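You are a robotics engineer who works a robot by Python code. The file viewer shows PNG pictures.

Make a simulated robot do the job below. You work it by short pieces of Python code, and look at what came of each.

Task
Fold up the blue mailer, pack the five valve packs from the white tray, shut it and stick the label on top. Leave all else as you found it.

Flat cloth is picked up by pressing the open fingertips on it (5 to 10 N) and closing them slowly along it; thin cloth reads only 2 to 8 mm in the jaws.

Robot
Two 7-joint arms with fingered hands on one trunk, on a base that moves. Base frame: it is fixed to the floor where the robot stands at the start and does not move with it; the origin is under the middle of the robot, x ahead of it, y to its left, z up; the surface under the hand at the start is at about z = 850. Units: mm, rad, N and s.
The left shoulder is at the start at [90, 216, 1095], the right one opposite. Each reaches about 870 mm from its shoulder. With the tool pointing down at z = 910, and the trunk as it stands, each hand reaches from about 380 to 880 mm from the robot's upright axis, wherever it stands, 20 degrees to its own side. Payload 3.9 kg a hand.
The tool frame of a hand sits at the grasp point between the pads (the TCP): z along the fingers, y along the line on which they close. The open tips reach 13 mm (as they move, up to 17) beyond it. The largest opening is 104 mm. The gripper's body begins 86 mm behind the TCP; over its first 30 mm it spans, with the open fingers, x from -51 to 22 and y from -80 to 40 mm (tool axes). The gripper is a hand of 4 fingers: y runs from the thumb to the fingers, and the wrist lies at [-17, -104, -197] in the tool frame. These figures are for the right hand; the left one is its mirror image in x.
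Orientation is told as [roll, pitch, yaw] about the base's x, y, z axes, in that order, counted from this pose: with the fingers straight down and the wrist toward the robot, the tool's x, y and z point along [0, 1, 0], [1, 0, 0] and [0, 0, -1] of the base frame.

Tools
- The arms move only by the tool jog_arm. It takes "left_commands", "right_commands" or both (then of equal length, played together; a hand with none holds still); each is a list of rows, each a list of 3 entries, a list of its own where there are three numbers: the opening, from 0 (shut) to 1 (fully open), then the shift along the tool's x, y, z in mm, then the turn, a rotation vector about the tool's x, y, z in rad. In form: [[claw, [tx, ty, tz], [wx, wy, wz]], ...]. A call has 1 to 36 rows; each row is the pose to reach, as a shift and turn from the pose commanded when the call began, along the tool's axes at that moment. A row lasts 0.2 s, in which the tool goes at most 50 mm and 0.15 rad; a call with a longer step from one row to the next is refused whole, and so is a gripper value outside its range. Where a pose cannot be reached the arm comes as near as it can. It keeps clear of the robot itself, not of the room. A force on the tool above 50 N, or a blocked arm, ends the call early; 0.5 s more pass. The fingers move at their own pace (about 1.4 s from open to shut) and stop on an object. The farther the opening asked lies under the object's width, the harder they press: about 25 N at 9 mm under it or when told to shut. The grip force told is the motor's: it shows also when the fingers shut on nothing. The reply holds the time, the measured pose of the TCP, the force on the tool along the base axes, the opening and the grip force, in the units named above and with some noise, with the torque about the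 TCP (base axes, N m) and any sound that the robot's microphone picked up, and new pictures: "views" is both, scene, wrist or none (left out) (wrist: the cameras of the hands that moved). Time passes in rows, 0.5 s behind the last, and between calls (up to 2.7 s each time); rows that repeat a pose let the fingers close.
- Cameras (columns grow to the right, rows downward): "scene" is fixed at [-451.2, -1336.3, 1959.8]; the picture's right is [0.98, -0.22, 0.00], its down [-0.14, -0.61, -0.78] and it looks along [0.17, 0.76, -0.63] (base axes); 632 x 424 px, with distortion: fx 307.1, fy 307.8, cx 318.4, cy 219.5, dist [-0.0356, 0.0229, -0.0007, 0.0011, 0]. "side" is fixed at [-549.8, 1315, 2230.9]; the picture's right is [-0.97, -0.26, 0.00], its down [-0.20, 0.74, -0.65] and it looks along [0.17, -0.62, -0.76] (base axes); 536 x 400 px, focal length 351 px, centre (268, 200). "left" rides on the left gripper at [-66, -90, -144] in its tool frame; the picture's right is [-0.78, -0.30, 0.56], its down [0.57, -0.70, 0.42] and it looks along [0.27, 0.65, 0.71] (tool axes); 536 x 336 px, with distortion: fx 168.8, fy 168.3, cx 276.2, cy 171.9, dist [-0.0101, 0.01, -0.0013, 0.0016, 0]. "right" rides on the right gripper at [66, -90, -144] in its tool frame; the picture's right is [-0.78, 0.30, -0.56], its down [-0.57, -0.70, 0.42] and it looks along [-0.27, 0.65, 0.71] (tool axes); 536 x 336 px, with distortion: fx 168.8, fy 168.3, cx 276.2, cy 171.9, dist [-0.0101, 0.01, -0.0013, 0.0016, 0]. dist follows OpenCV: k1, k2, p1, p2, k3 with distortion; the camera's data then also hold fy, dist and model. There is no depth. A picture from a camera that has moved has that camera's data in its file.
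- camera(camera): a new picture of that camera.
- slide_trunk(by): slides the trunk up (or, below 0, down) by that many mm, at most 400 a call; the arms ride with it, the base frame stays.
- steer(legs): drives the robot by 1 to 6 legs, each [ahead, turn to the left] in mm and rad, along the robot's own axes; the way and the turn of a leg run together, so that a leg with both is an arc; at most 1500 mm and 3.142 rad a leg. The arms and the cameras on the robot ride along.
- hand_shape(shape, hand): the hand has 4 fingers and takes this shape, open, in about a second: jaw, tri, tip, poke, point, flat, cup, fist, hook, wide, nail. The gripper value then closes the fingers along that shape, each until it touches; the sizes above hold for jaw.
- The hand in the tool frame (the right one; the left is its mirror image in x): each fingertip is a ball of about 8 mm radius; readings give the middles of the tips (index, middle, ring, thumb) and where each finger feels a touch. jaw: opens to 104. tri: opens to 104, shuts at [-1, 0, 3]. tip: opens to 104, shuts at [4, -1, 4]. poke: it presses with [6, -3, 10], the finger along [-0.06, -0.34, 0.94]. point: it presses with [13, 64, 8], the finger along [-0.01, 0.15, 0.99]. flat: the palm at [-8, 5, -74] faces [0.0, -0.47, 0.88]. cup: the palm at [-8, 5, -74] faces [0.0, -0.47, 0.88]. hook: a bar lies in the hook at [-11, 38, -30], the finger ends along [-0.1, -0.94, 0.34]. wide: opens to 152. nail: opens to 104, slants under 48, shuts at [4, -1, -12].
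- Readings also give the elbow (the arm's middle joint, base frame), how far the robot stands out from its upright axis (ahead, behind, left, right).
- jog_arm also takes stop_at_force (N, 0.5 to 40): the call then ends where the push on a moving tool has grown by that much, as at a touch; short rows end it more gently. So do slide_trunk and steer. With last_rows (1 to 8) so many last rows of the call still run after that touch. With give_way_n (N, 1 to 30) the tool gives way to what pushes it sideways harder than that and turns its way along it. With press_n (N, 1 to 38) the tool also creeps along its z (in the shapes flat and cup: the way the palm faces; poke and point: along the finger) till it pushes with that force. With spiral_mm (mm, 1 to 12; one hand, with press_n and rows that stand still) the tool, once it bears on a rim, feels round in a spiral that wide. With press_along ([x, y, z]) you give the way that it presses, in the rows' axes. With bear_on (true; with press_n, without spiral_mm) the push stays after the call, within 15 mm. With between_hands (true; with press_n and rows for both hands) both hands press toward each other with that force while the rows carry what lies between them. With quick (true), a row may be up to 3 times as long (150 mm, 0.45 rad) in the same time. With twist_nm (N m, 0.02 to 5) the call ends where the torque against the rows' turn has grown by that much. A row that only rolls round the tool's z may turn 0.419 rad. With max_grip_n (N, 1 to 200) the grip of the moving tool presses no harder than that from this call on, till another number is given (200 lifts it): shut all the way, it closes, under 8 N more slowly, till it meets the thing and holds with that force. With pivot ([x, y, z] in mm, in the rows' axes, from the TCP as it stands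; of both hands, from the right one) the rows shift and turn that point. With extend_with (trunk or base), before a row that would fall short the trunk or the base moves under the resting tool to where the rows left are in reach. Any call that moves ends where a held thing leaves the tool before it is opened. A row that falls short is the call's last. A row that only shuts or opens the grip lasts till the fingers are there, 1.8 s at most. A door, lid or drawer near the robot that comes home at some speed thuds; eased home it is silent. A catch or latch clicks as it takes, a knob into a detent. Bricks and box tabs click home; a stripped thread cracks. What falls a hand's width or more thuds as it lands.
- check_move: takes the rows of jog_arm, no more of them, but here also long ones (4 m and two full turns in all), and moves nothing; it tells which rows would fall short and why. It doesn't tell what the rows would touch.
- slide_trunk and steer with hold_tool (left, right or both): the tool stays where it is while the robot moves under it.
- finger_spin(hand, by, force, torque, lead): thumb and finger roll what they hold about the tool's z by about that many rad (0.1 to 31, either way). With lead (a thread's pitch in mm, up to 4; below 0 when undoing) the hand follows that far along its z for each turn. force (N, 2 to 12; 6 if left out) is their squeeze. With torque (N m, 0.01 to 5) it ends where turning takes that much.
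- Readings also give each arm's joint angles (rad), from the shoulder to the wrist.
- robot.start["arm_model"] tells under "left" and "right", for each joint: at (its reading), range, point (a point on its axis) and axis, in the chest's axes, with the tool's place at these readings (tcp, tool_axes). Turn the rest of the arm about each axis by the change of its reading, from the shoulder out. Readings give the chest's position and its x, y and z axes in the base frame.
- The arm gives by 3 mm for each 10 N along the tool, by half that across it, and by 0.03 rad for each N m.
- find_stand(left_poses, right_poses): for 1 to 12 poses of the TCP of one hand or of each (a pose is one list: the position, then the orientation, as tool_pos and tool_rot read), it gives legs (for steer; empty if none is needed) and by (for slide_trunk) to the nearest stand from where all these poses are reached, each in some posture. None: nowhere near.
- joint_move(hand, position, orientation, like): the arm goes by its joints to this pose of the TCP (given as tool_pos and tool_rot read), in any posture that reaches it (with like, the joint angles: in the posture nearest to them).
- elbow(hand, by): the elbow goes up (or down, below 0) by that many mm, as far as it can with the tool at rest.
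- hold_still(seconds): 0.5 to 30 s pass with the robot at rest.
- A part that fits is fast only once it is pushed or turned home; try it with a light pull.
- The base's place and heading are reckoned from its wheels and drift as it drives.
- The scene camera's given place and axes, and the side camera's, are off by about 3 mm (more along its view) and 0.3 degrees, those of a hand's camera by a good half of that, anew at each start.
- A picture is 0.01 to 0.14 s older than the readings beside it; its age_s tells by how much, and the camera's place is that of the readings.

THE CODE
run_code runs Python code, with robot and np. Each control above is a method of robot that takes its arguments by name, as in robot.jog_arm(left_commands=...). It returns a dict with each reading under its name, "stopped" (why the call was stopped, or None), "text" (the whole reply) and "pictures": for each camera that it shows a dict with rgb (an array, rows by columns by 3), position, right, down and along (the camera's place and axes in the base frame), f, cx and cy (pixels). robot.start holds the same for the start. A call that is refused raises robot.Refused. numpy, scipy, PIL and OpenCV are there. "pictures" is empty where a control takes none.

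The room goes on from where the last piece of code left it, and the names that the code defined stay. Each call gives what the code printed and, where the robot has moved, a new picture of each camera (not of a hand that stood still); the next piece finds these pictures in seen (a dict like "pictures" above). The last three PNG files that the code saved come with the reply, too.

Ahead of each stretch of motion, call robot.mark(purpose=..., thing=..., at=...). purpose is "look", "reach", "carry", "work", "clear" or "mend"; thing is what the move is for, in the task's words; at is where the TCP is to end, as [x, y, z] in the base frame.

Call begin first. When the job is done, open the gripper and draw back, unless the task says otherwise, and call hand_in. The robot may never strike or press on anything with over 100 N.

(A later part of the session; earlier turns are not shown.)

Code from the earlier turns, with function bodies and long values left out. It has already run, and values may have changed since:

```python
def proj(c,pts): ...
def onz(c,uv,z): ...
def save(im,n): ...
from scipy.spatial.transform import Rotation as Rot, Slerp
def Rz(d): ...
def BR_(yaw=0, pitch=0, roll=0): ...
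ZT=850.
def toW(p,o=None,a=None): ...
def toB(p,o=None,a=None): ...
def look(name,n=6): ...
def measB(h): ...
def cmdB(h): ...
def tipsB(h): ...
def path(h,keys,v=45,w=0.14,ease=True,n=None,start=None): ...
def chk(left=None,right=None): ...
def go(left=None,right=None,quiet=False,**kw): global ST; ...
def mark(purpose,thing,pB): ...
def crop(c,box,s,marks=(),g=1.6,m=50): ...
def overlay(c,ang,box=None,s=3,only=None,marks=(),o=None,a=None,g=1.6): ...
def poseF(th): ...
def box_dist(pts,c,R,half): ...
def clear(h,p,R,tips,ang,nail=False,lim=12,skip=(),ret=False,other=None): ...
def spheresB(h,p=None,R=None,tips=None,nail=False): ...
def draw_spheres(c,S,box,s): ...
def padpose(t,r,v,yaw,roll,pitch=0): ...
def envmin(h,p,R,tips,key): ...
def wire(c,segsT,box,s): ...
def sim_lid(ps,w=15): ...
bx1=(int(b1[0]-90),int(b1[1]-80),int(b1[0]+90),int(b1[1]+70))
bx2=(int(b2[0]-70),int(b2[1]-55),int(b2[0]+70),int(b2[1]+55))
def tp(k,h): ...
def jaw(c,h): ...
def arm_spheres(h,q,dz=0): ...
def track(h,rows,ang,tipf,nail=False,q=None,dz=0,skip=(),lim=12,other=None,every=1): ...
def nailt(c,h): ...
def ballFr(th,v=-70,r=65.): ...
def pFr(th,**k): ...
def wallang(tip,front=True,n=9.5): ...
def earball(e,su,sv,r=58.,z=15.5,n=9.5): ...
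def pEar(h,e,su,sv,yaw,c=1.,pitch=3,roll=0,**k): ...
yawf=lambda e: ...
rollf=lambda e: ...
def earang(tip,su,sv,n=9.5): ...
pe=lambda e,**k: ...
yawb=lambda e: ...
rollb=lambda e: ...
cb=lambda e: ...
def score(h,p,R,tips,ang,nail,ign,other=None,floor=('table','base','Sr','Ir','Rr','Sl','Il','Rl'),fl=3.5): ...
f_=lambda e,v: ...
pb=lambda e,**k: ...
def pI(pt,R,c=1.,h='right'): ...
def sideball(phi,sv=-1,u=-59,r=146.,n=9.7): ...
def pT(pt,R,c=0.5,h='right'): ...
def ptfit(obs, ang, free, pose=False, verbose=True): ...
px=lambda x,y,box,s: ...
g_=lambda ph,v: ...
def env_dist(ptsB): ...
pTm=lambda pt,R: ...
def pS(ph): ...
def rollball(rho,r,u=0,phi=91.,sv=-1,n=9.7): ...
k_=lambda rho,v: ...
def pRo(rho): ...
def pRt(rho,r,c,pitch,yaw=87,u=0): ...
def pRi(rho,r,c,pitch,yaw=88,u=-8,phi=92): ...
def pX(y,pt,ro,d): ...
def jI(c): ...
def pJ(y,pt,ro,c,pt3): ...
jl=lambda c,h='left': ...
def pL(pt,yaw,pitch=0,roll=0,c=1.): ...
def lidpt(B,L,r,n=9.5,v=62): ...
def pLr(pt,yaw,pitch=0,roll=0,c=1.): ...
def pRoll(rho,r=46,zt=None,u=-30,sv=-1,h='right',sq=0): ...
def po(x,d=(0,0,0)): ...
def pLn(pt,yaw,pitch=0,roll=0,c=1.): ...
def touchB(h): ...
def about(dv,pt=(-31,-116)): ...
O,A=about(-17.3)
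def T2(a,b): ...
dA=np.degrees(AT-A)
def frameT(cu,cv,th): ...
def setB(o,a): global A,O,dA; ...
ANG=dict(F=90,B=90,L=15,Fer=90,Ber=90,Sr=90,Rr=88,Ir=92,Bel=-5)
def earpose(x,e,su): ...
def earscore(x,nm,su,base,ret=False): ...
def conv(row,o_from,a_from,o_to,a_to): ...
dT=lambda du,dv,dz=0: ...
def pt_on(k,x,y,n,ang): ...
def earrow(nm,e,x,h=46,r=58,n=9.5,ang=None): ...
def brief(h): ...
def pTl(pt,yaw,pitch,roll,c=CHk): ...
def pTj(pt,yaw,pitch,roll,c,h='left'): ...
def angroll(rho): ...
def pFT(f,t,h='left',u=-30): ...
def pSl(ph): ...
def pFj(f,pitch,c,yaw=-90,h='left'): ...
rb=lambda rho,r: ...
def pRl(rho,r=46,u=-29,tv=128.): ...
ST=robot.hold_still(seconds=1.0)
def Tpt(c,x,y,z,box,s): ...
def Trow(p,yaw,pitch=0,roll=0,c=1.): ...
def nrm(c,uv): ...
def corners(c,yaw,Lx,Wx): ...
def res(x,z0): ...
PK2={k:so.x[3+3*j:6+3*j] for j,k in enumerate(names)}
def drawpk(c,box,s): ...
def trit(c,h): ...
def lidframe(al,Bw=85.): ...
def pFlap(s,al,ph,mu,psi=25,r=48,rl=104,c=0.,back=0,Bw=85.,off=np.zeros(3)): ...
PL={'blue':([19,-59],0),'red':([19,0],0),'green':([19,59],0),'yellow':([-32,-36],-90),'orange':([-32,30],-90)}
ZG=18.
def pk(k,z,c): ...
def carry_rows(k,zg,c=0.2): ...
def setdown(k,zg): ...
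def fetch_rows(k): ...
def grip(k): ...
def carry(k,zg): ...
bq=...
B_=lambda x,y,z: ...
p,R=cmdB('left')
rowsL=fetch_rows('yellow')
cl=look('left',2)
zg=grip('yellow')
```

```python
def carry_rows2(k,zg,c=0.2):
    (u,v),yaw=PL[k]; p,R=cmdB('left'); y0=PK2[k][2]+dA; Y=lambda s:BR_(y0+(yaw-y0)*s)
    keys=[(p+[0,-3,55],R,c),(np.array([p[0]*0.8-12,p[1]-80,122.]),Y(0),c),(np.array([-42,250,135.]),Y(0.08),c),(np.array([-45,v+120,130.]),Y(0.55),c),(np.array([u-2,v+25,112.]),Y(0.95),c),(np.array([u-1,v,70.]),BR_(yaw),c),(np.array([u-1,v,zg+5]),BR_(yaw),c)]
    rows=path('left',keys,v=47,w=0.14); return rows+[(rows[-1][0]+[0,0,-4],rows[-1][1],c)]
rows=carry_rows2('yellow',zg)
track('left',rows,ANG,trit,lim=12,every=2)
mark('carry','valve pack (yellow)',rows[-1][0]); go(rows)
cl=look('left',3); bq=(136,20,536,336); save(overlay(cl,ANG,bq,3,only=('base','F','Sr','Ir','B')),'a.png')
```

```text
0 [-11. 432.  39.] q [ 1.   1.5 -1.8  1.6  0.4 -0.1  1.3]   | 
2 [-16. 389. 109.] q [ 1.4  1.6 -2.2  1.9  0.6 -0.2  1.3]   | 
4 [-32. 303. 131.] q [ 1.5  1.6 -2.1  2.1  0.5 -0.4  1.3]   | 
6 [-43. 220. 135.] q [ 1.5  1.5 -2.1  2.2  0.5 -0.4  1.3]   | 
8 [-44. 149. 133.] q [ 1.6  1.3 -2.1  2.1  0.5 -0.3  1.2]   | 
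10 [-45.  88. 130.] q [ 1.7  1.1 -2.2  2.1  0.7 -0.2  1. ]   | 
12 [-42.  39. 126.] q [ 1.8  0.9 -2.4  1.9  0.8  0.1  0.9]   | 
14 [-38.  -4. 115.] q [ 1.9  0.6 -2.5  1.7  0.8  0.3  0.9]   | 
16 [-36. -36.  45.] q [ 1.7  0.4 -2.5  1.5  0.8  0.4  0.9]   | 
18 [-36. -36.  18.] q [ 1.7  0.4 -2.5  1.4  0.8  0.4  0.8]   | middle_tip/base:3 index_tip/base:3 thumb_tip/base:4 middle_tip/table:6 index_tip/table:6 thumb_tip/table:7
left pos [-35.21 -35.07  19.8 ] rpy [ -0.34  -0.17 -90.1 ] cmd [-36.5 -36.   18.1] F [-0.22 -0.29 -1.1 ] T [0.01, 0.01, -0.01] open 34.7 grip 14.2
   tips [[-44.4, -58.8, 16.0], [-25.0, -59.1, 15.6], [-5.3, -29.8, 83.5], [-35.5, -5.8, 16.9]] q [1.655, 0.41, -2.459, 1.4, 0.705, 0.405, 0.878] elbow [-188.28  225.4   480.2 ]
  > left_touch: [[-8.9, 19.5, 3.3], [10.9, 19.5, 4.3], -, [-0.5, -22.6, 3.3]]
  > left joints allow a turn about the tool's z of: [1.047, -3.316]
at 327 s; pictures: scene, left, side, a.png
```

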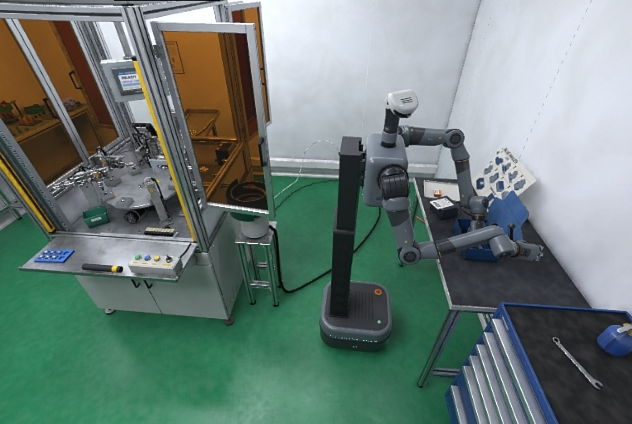

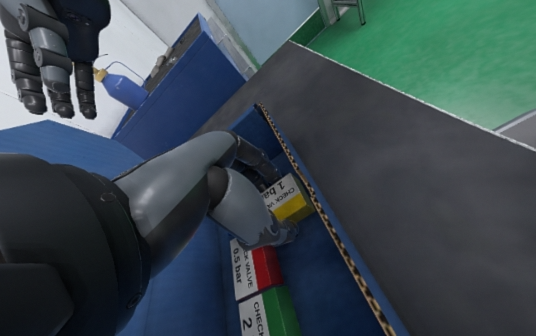

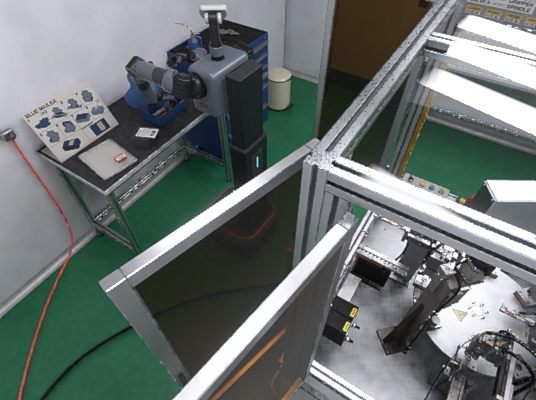

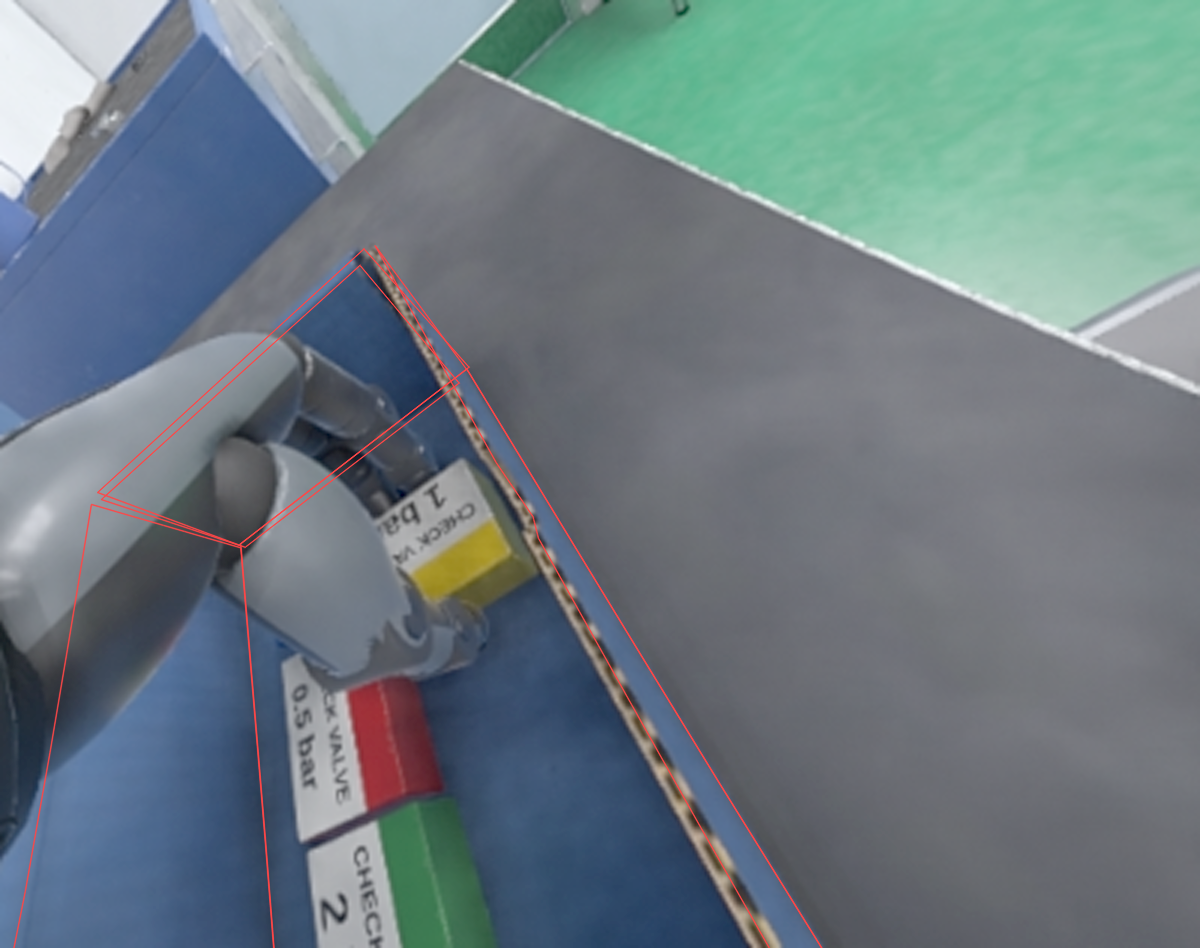

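```python
print('red face',B_(412,797,23),B_(385,685,23),'yellow front',B_(462,460,25),B_(510,566,25),'wall top',B_(640,730,77))
PL['yellow']=([-34.5,-36],-90)
setdown('yellow',zg)
def fetch_rows2(k):
    p,R=cmdB('left'); y0=np.degrees(np.arctan2(R[1,1],R[0,1])); e=pk(k,ZG-1.5,0.62); y1=PK2[k][2]+dA
    Y=lambda s:BR_(y0+(y1-y0)*s)
    keys=[(p+[0,0,45],R,0.46),(p+[-3,25,95],Y(0.05),0.5),(np.array([-48,p[1]+120,130.]),Y(0.45),0.55),(np.array([-60,250,132.]),Y(0.92),0.62),(np.array([e[0][0]*0.9-2,e[0][1]-75,118.]),Y(1),0.62),(e[0]+[0,-2,48],e[1],0.62),e]
    return path('left',keys,v=47,w=0.14)
rowsL=fetch_rows2('orange'); track('left',rowsL,ANG,trit,lim=14,every=2)
mark('reach','valve pack (orange)',rowsL[-1][0])
r=go(rowsL)
cl=look('left',4); clD=cl; save(drawpk(cl,(176,60,536,336),3),'a.png')
```

```text
red face [-4.8 28.7] [-5.4 -2.7] yellow front [-61.7 -58. ] [-60.3 -13.7] wall top [-81.2  44. ]
left tip [-43.5 -60.5  13.6] th [-34.6  -7.5  14.5] touch [[-43.1, -55.6, 13.6], [-23.0, -55.7, 13.3], None, [-33.8, -14.8, 14.4]] F [-0.3 -0.5 -0.5] []
opened 47.0 [-34.4 -36.5  17.7]
0 [-36. -37.  38.] q [ 1.7  0.4 -2.5  1.5  0.7  0.4  0.9]   | 
2 [-39.  -8. 113.] q [ 1.9  0.6 -2.5  1.7  0.7  0.3  1. ]   | 
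4 [-44.  33. 125.] q [ 1.8  0.9 -2.4  1.9  0.8  0.1  0.9]   | 
6 [-48.  80. 130.] q [ 1.7  1.1 -2.2  2.1  0.7 -0.2  1. ]   | 
8 [-52. 137. 131.] q [ 1.5  1.3 -2.1  2.2  0.5 -0.4  1.2]   | 
10 [-56. 205. 132.] q [ 1.4  1.5 -2.   2.2  0.4 -0.5  1.3]   | 
12 [-68. 284. 131.] q [ 1.4  1.7 -2.   2.2  0.4 -0.5  1.4]   | 
14 [-95. 368. 121.] q [ 1.3  1.9 -2.1  2.2  0.3 -0.3  1.4]   | 
16 [-105.  446.   81.] q [ 0.7  1.8 -1.6  1.9 -0.2 -0.   1.9]   | 
18 [-106.  456.   16.] q [ 0.2  1.6 -1.1  1.7 -0.3 -0.   1.9]   | middle_tip/table:4 index_tip/table:5 thumb_tip/table:6
left pos [-105.41  457.28   17.9 ] rpy [ 0.17  0.29 -7.14] cmd [-105.84  456.01   16.5 ] F [0.19 0.38 0.6 ] T [-0.01, 0.03, 0.0] open 65.6 grip 0.0
   tips [[-66.6, 443.3, 14.2], [-64.6, 462.5, 14.2], [-109.1, 487.8, 71.9], [-146.1, 462.3, 14.7]] q [0.26, 1.641, -1.182, 1.686, -0.23, -0.023, 1.799] elbow [-457.45  510.12  456.5 ]
  > left joints allow a turn about the tool's z of: [6.283, -2.618]
at 334 s; pictures: scene, left, side, a.png
```

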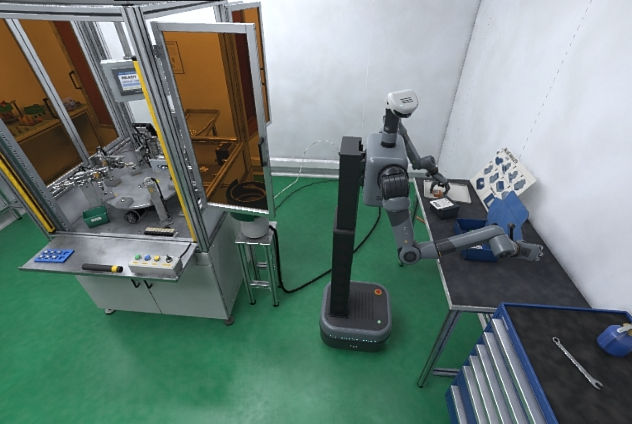

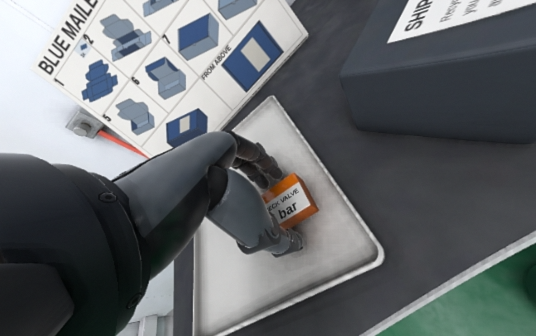

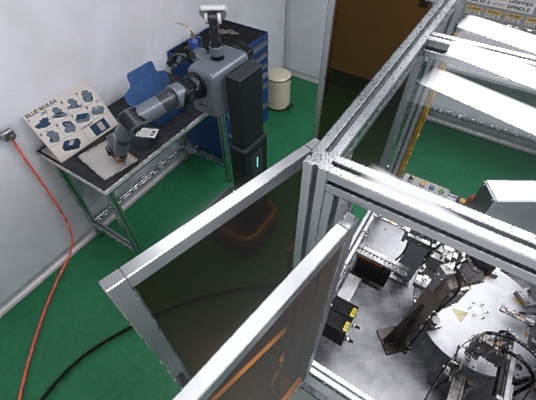

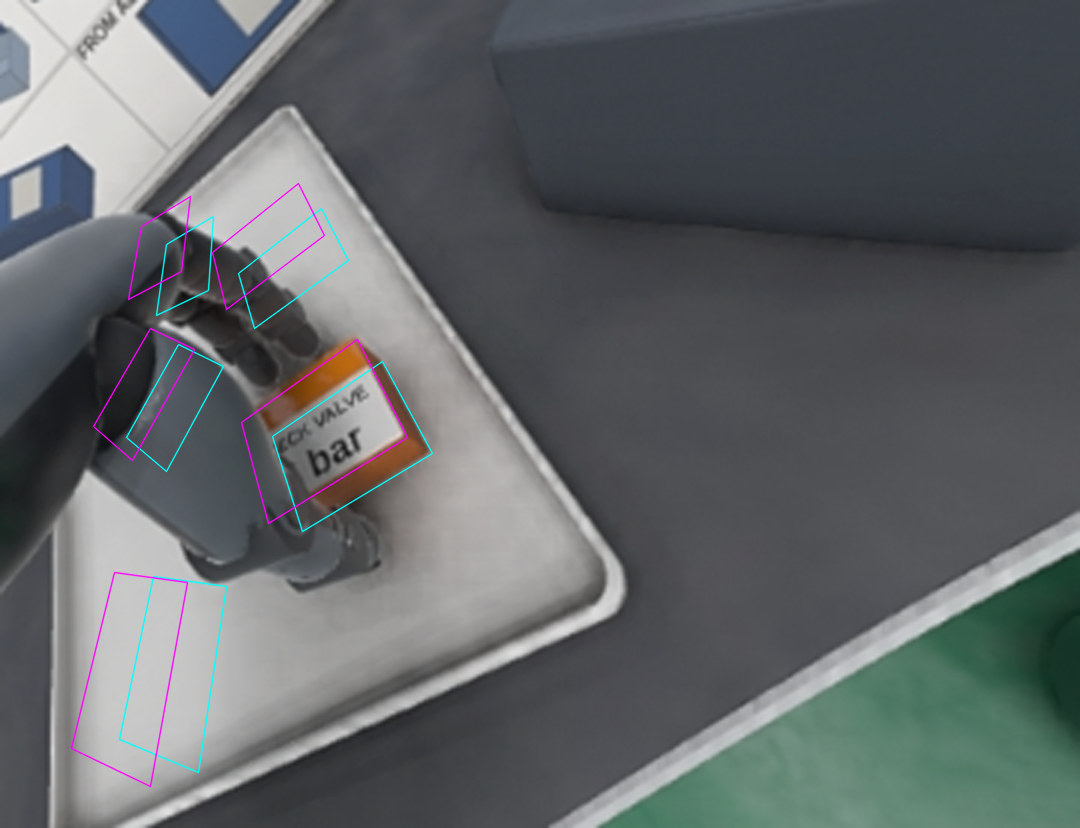

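```python
PL['orange']=([-34.5,31],-90)
zg=grip('orange')
if 30<ST['left_opening']<44:
    def carry_rows3(k,zg,c=0.2):
        (u,v),yaw=PL[k]; p,R=cmdB('left'); y0=PK2[k][2]+dA; Y=lambda s:BR_(y0+(yaw-y0)*s)
        keys=[(p+[0,-3,55],R,c),(np.array([p[0]*0.85,p[1]-80,122.]),Y(0),c),(np.array([-55,265,135.]),Y(0.08),c),(np.array([-45,v+110,130.]),Y(0.55),c),(np.array([u-2,v+22,112.]),Y(0.95),c),(np.array([u-1,v,70.]),BR_(yaw),c),(np.array([u-1,v,zg+5]),BR_(yaw),c)]
        rows=path('left',keys,v=47,w=0.14); return rows+[(rows[-1][0]+[0,0,-5],rows[-1][1],c)]
    rows=carry_rows3('orange',zg)
    track('left',rows,ANG,trit,lim=12,every=3)
    mark('carry','valve pack (orange)',rows[-1][0]); go(rows)
    cl=look('left',3); bq=(136,20,536,336); save(overlay(cl,ANG,bq,3,only=('base','F','Sr','Ir','B')),'a.png')
```

```text
orange opening 35.2 grip 14.2 z 17.8 [[-85.6, 445.4, 13.3], [-84.9, 464.0, 14.0], None, [-127.4, 459.4, 15.6]]
0 [-106.  454.   39.] q [ 0.3  1.7 -1.2  1.7 -0.2 -0.   1.8]   | 
3 [-88. 366. 124.] q [ 1.1  1.8 -1.9  2.2  0.4 -0.3  1.3]   | 
6 [-53. 244. 135.] q [ 1.2  1.6 -1.8  2.2  0.5 -0.5  1.2]   | 
9 [-47. 169. 132.] q [ 1.4  1.4 -2.   2.1  0.8 -0.3  0.8]   | 
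12 [-41. 103. 126.] q [ 1.7  1.1 -2.1  2.   1.8 -0.2 -0.2]   | 
15 [-36.  37.  91.] q [ 1.4  0.9 -1.7  1.7  2.1 -0.5 -0.8]   | 
18 [-36.  31.  18.] q [ 1.3  0.8 -1.7  1.5  2.1 -0.5 -0.9]   | middle_tip/base:3 index_tip/base:3 thumb_tip/base:4 middle_tip/table:6 index_tip/table:6 thumb_tip/table:7
left pos [-32.97  31.9   25.6 ] rpy [  0.17  -0.06 -90.16] cmd [-35.5  31.   17.8] F [-1.55  0.52 12.7 ] T [0.08, -0.11, 0.02] open 35.2 grip 14.1
   tips [[-42.2, 7.5, 20.8], [-22.3, 9.0, 23.3], [-2.6, 36.0, 89.8], [-34.6, 62.4, 22.8]] q [1.581, 0.627, -2.391, 1.431, 0.394, 0.436, 0.979] elbow [-198.1   286.53  481.7 ]
  > left_touch: [[-8.9, 18.2, 3.6], [11.1, 16.7, 3.3], -, [-1.1, -23.8, 2.4]]
  > left joints allow a turn about the tool's z of: [1.396, -3.491]
at 340 s; pictures: scene, left, side, a.png
```

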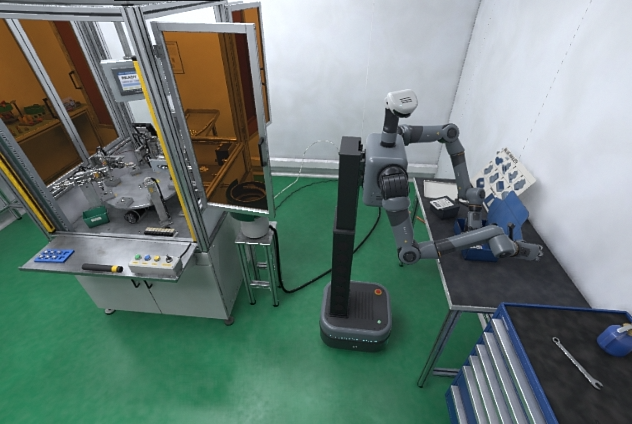

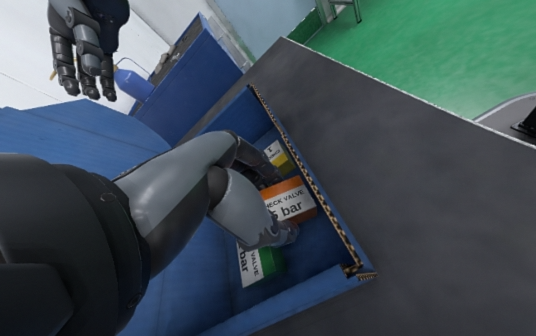

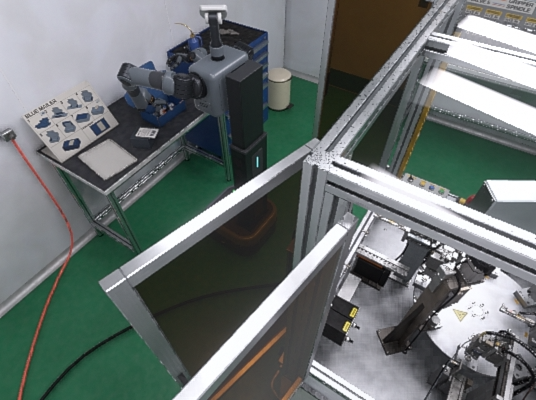

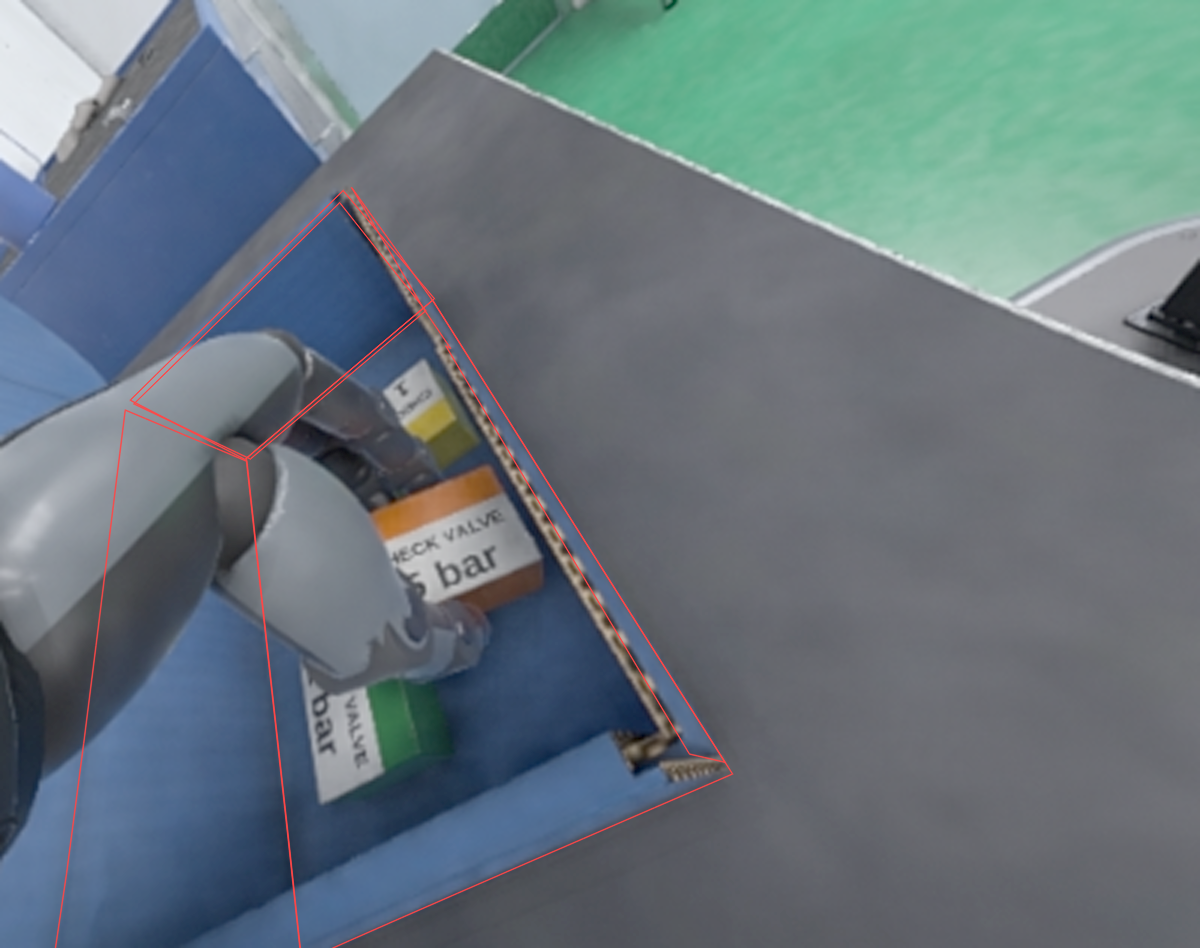

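```python
cl=look('left'); cs=look('scene'); cd=look('side'); cr=look('right')
save(crop(cl,(0,0,536,336),2.5 if False else 3),'l.png')
print(bx1,bx2)
a=crop(cs,bx1,8); b=crop(cd,bx2,8)
save(a,'s.png'); save(b,'d.png')
print(measB('left')[0],cmdB('left')[0],ST['left_force'],ST['left_opening'],tipsB('left').round(1))
print(PL,zg)
```

```text
(381, 173, 561, 323) (113, 44, 253, 154)
[-32.97  31.9   25.6 ] [-35.5  31.   17.8] [-1.3, 1.0, 12.7] 35.2 [[-42.2   7.5  20.8]
 [-22.3   9.   23.3]
 [ -2.6  36.   89.8]
 [-34.6  62.4  22.8]]
{'blue': ([19, -59], 0), 'red': ([19, 1.5], 0), 'green': ([19.5, 61.5], 0), 'yellow': ([-34.5, -36], -90), 'orange': ([-34.5, 31], -90)} 17.799999999999955
at 340 s; pictures: l.png, s.png, d.png
```

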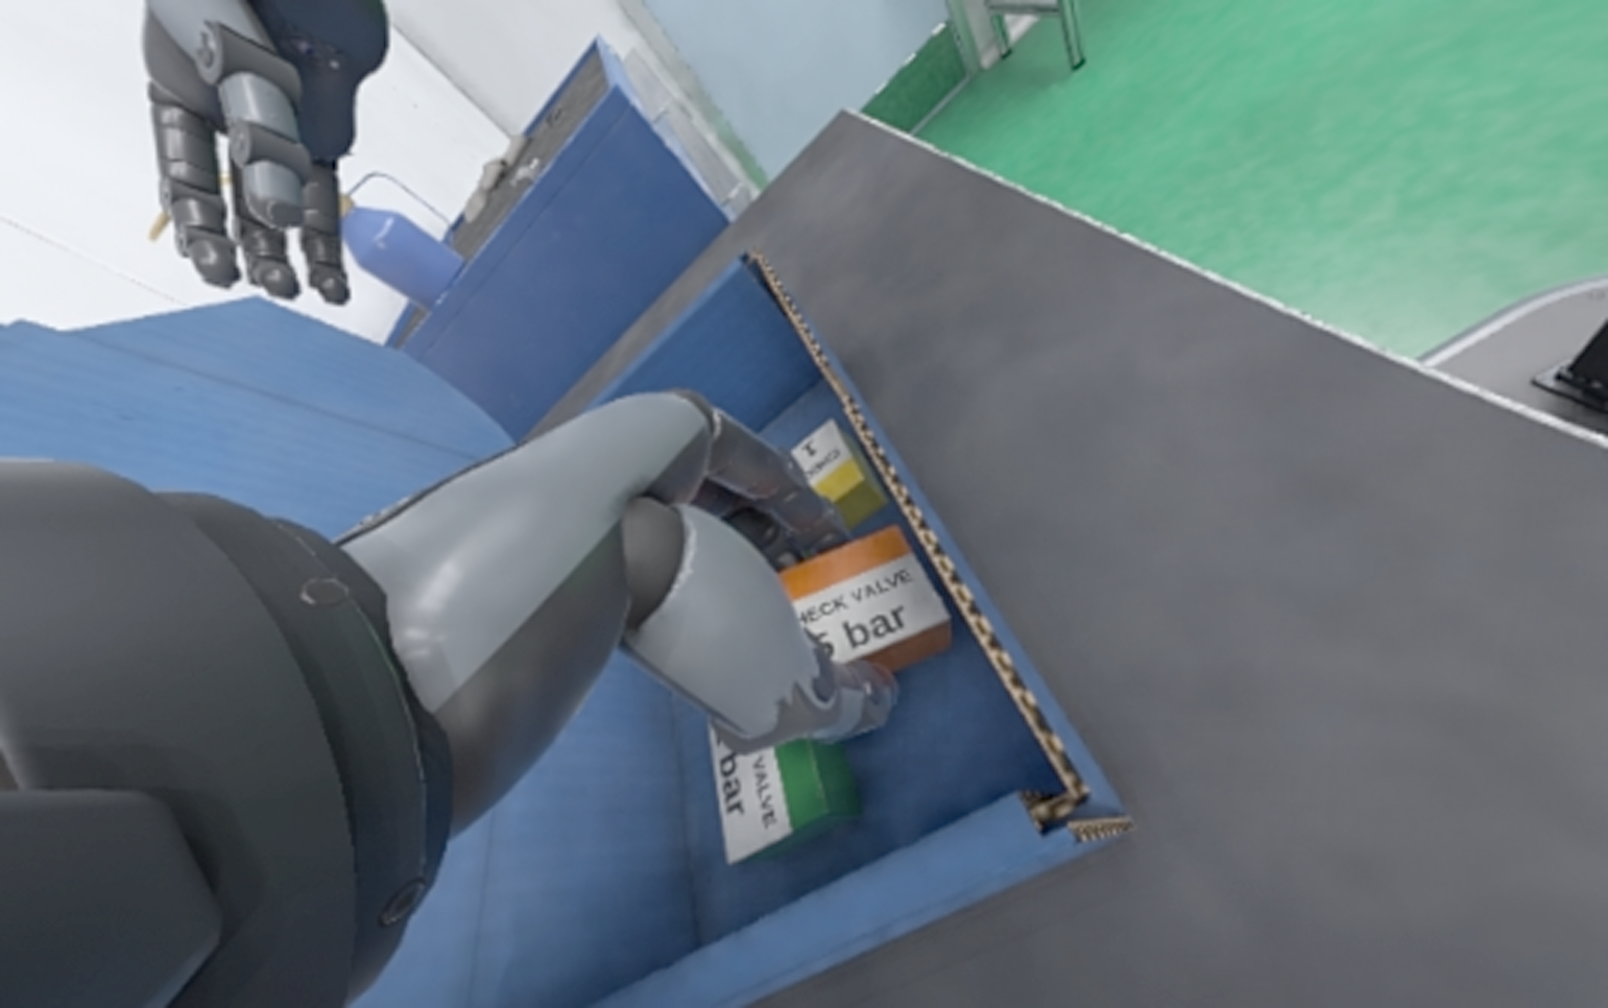

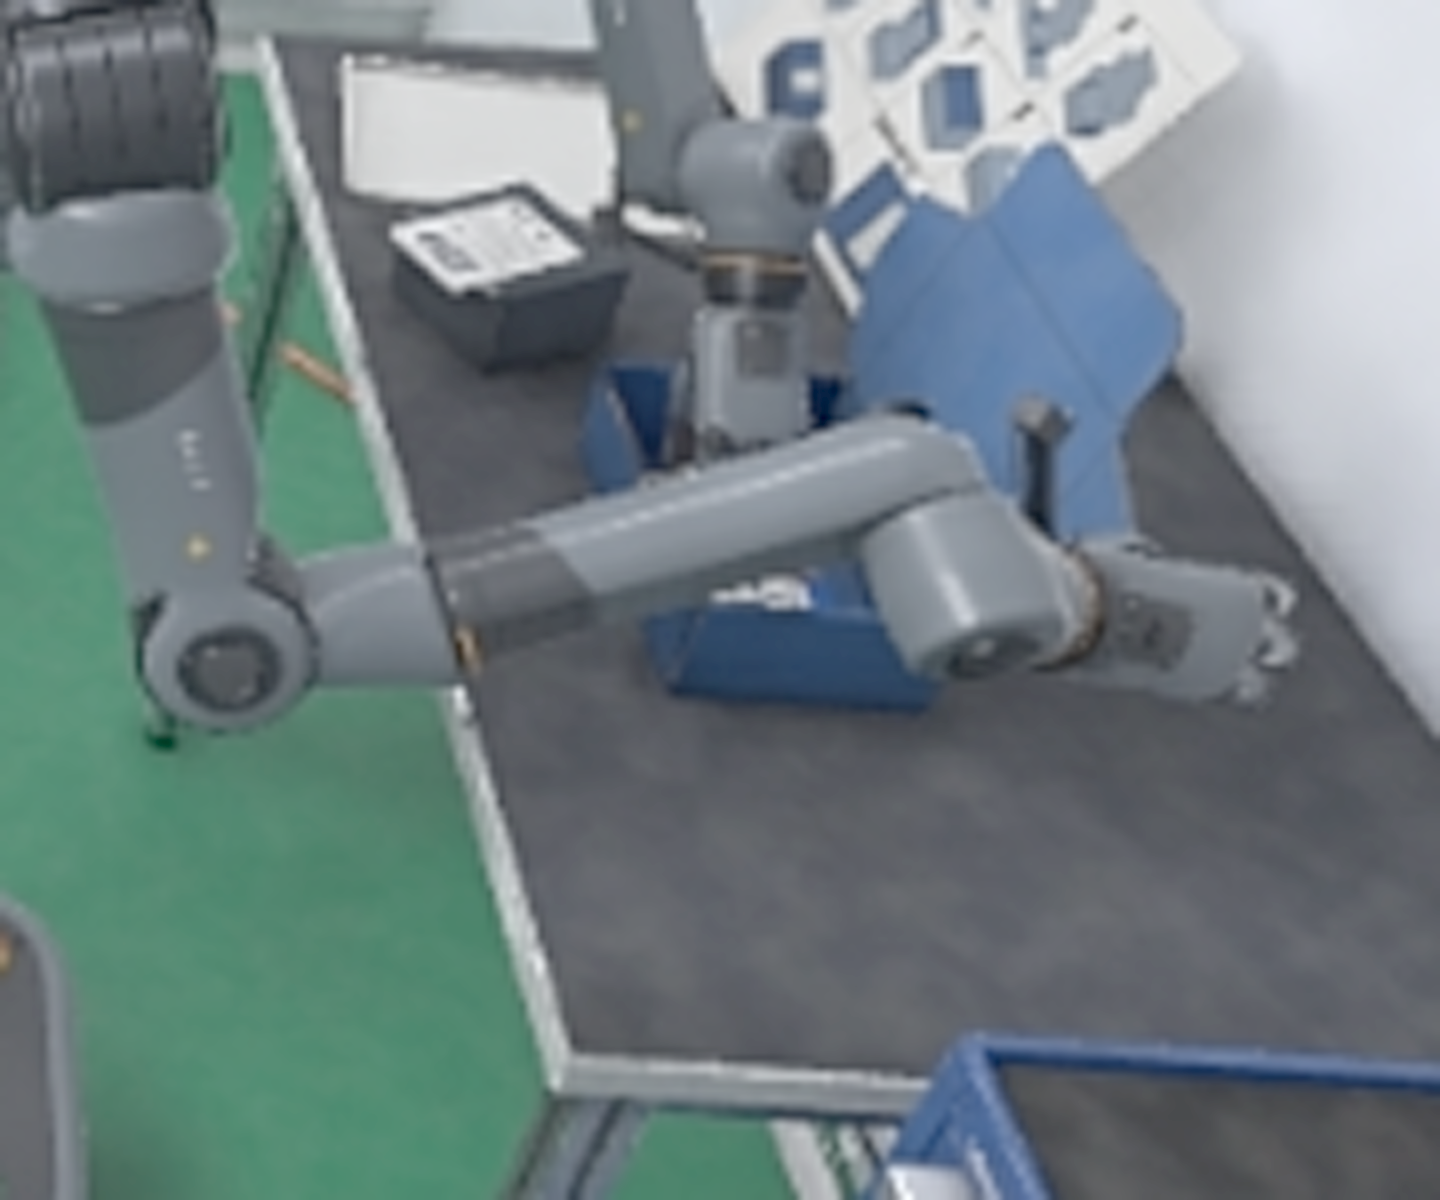

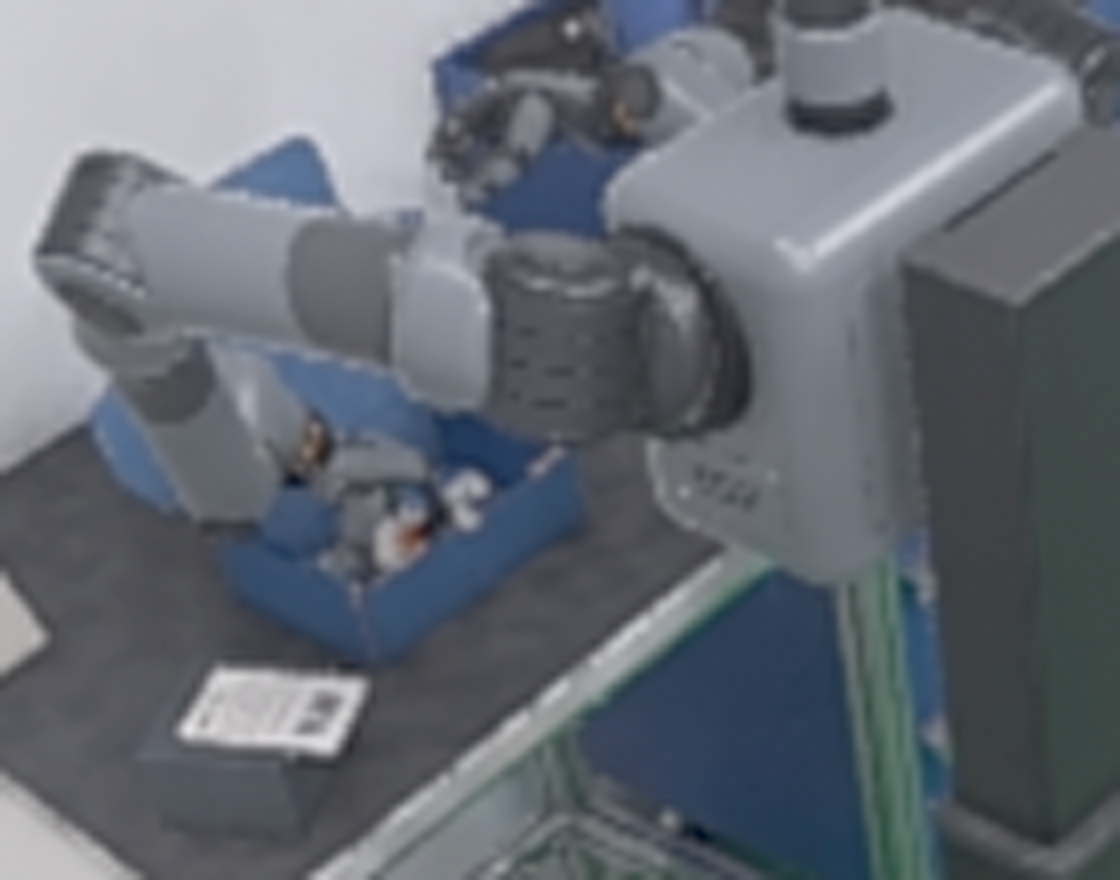

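```python
bxx=(230,120,350,270)
im=crop(cl,bxx,10); save(im,'l2.png')
save(crop(cr,(0,0,536,336),3),'r.png')
```

```text
at 340 s; pictures: l2.png, r.png
```

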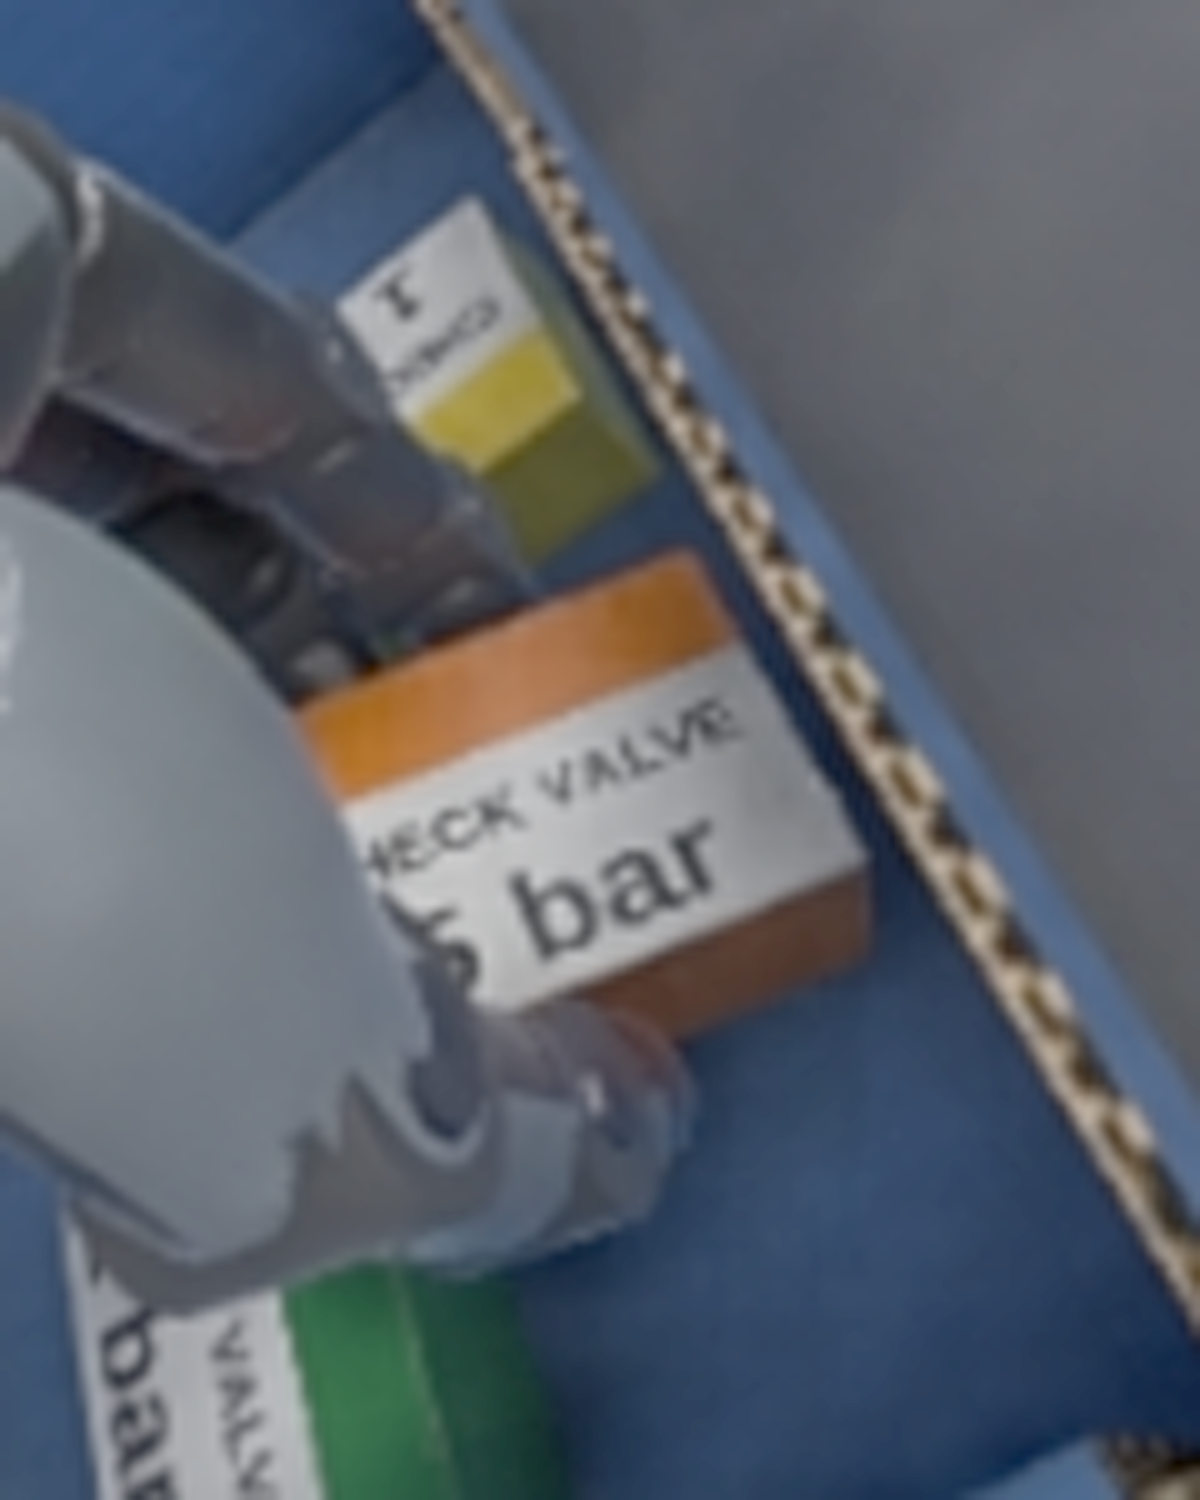

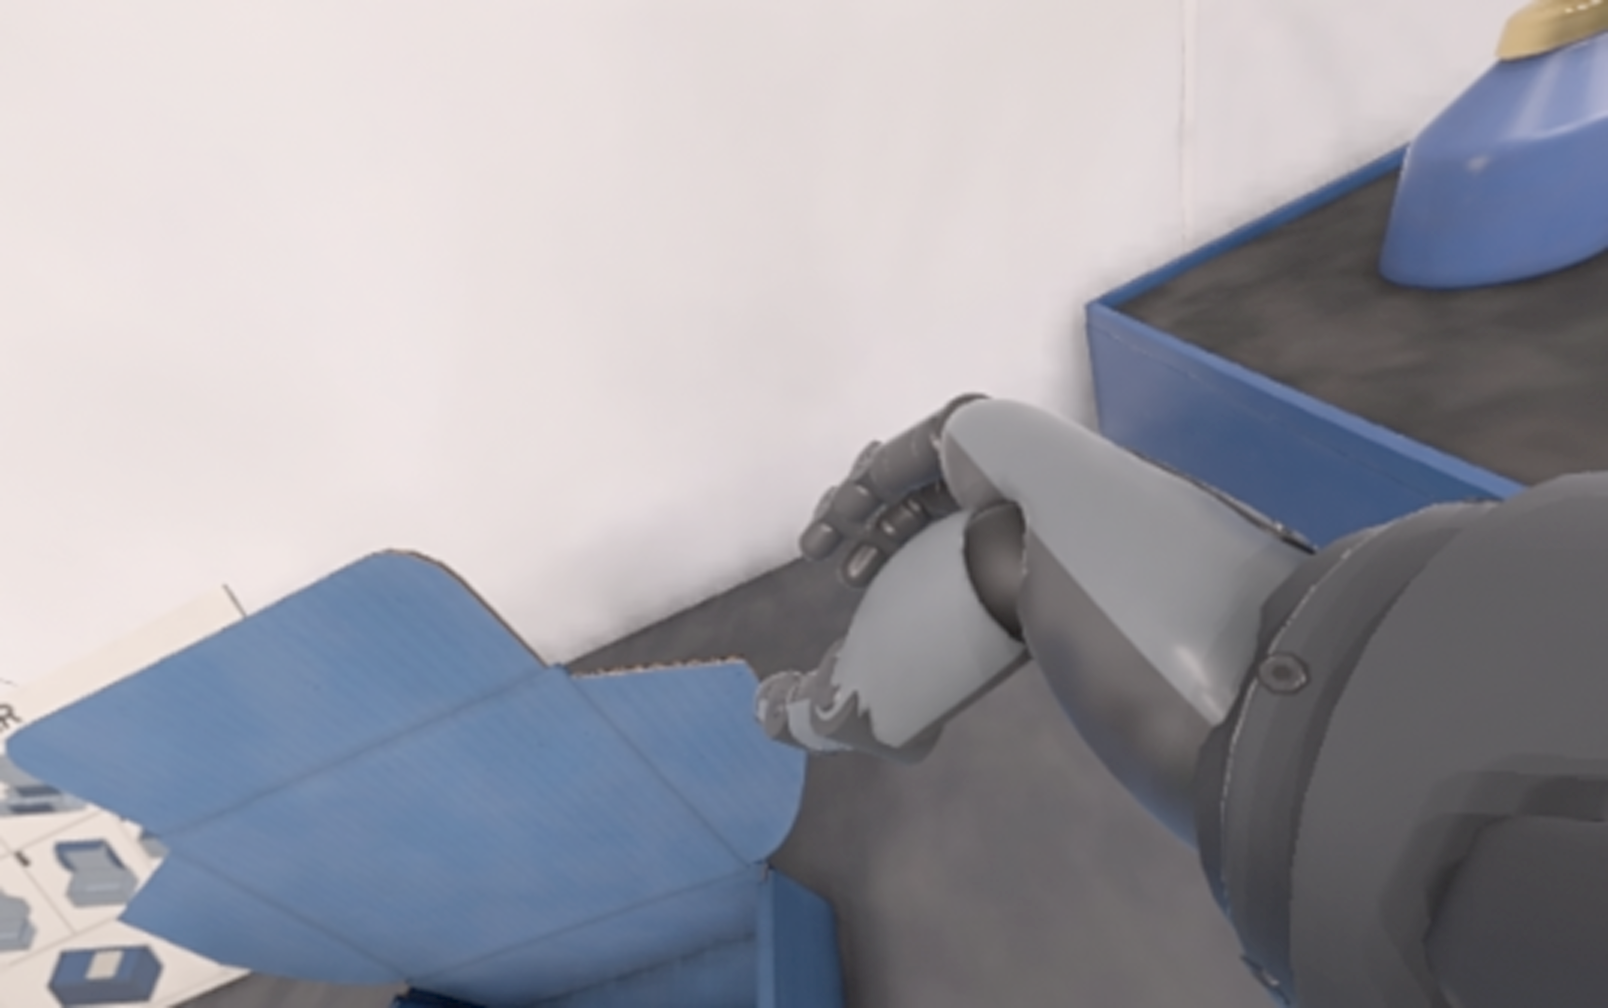

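```python
from scipy.optimize import least_squares
P_=lambda x,y:px(x,y,bxx,10)
def pr(pB): return proj(cl,toW(np.array(pB,float)))[0]
def res(x):
    c0=x[:3]; R=Rot.from_rotvec(x[3:6]).as_matrix()
    f=lambda a,b,c_:pr(c0+R@np.array([a,b,c_]))
    r=[f(-28,-21,10)-P_(692,548),f(-28,21,10)-P_(868,858),f(-28,21,-10)-P_(868,950)]
    def ln(A_,B_,q):
        d=B_-A_; d/=np.linalg.norm(d); return [np.cross(d,q-A_)]
    r+=[ln(f(-28,-21,10),f(28,-21,10),P_(295,708)),ln(f(-28,21,10),f(28,21,10),P_(510,1010)),ln(f(-28,21,-10),f(28,21,-10),P_(690,1040))]
    r.append([(c0[1]-34)/6,(c0[0]+33)/15])
    return np.concatenate(r)
s_=least_squares(res,[-33,34,20,0,-0.3,0]); x=s_.x; R=Rot.from_rotvec(x[3:6])
print(x[:3].round(1),R.as_euler('xyz',degrees=True).round(1),s_.fun.round(2))
for a in(-28,28):
    for b in(-21,21): print(a,b,(x[:3]+R.apply([a,b,-10])).round(1),(x[:3]+R.apply([a,b,10])).round(1))
print('yellow',toB(onz(cl,[P_(473,198),P_(581,395)],ZT+23)).round(1),toB(onz(cl,[P_(660,470)],ZT+3)).round(1))
b3=(0,0,536,336)
print('green',toB(onz(cl,[px(828,818,b3,3),px(729,864,b3,3),px(809,742,b3,3)],ZT+23)).round(1),toB(onz(cl,[px(857,812,b3,3)],ZT+3)).round(1))
```

```text
[-35.4  34.2  25.4] [  0.7 -24.    1.3] [-0.42  0.18  0.1   0.19  0.6   0.41 -0.   -0.05 -0.79  0.03 -0.16]
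-28 -21 [-56.3  12.8   4.6] [-64.5  12.4  22.9]
-28 21 [-57.5  54.8   5.1] [-65.6  54.4  23.4]
28 -21 [-5.2 14.  27.4] [-13.3  13.5  45.7]
28 21 [-6.3 55.9 27.9] [-14.5  55.5  46.1]
yellow [[-61.7 -57.8  23. ]
 [-62.1 -15.9  23. ]] [[-61.9 -15.6   3. ]]
green [[-3.  88.  23. ]
 [38.3 86.1 23. ]
 [-3.8 65.  23. ]] [[-1.8 85.8  3. ]]
at 340 s; pictures: none, as the robot has not moved
```

```python
p,R=cmdB('left')
mark('mend','valve pack (orange)',[-37.5,31,18])
go([(np.array([-37,31,24.]),R,0.2),(np.array([-38,31,27.]),R,0.2),(np.array([-38,31,27.]),R,0.2)],quiet=True); brief('left')
pm=measB('left')[0]; print(pm.round(1),ST['left_force'])
du=np.clip(-37-pm[0],-2,2)
go([(np.array([-38+du,31,22.]),R,0.2),(np.array([-38+du,31,18.]),R,0.2)],quiet=True,stop_at_force=8); brief('left')
print(measB('left')[0].round(1),ST['left_force'],ST['left_opening'])
cl=look('left'); save(crop(cl,bxx,8),'l2.png')
```

```text
left tip [-46.7   7.6  23. ] th [-37.7  62.2  25.2] touch [[-46.1, 13.8, 23.6], [-26.6, 14.0, 23.0], None, [-37.8, 55.7, 24.3]] F [ 0.1  0.3 -1. ] []
[-37.4  32.   27.8] [0.2, 0.2, -1.0]
left tip [-45.2   7.8  17.6] th [-35.1  62.7  19.5] touch [[-44.8, 14.2, 18.3], [-25.2, 14.3, 18.1], None, [-34.7, 56.0, 20.2]] F [1.3 0.6 3.5] []
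[-35.9  32.2  22.4] [1.4, 0.1, 3.5] 34.5
at 342 s; pictures: scene, left, side, l2.png
```

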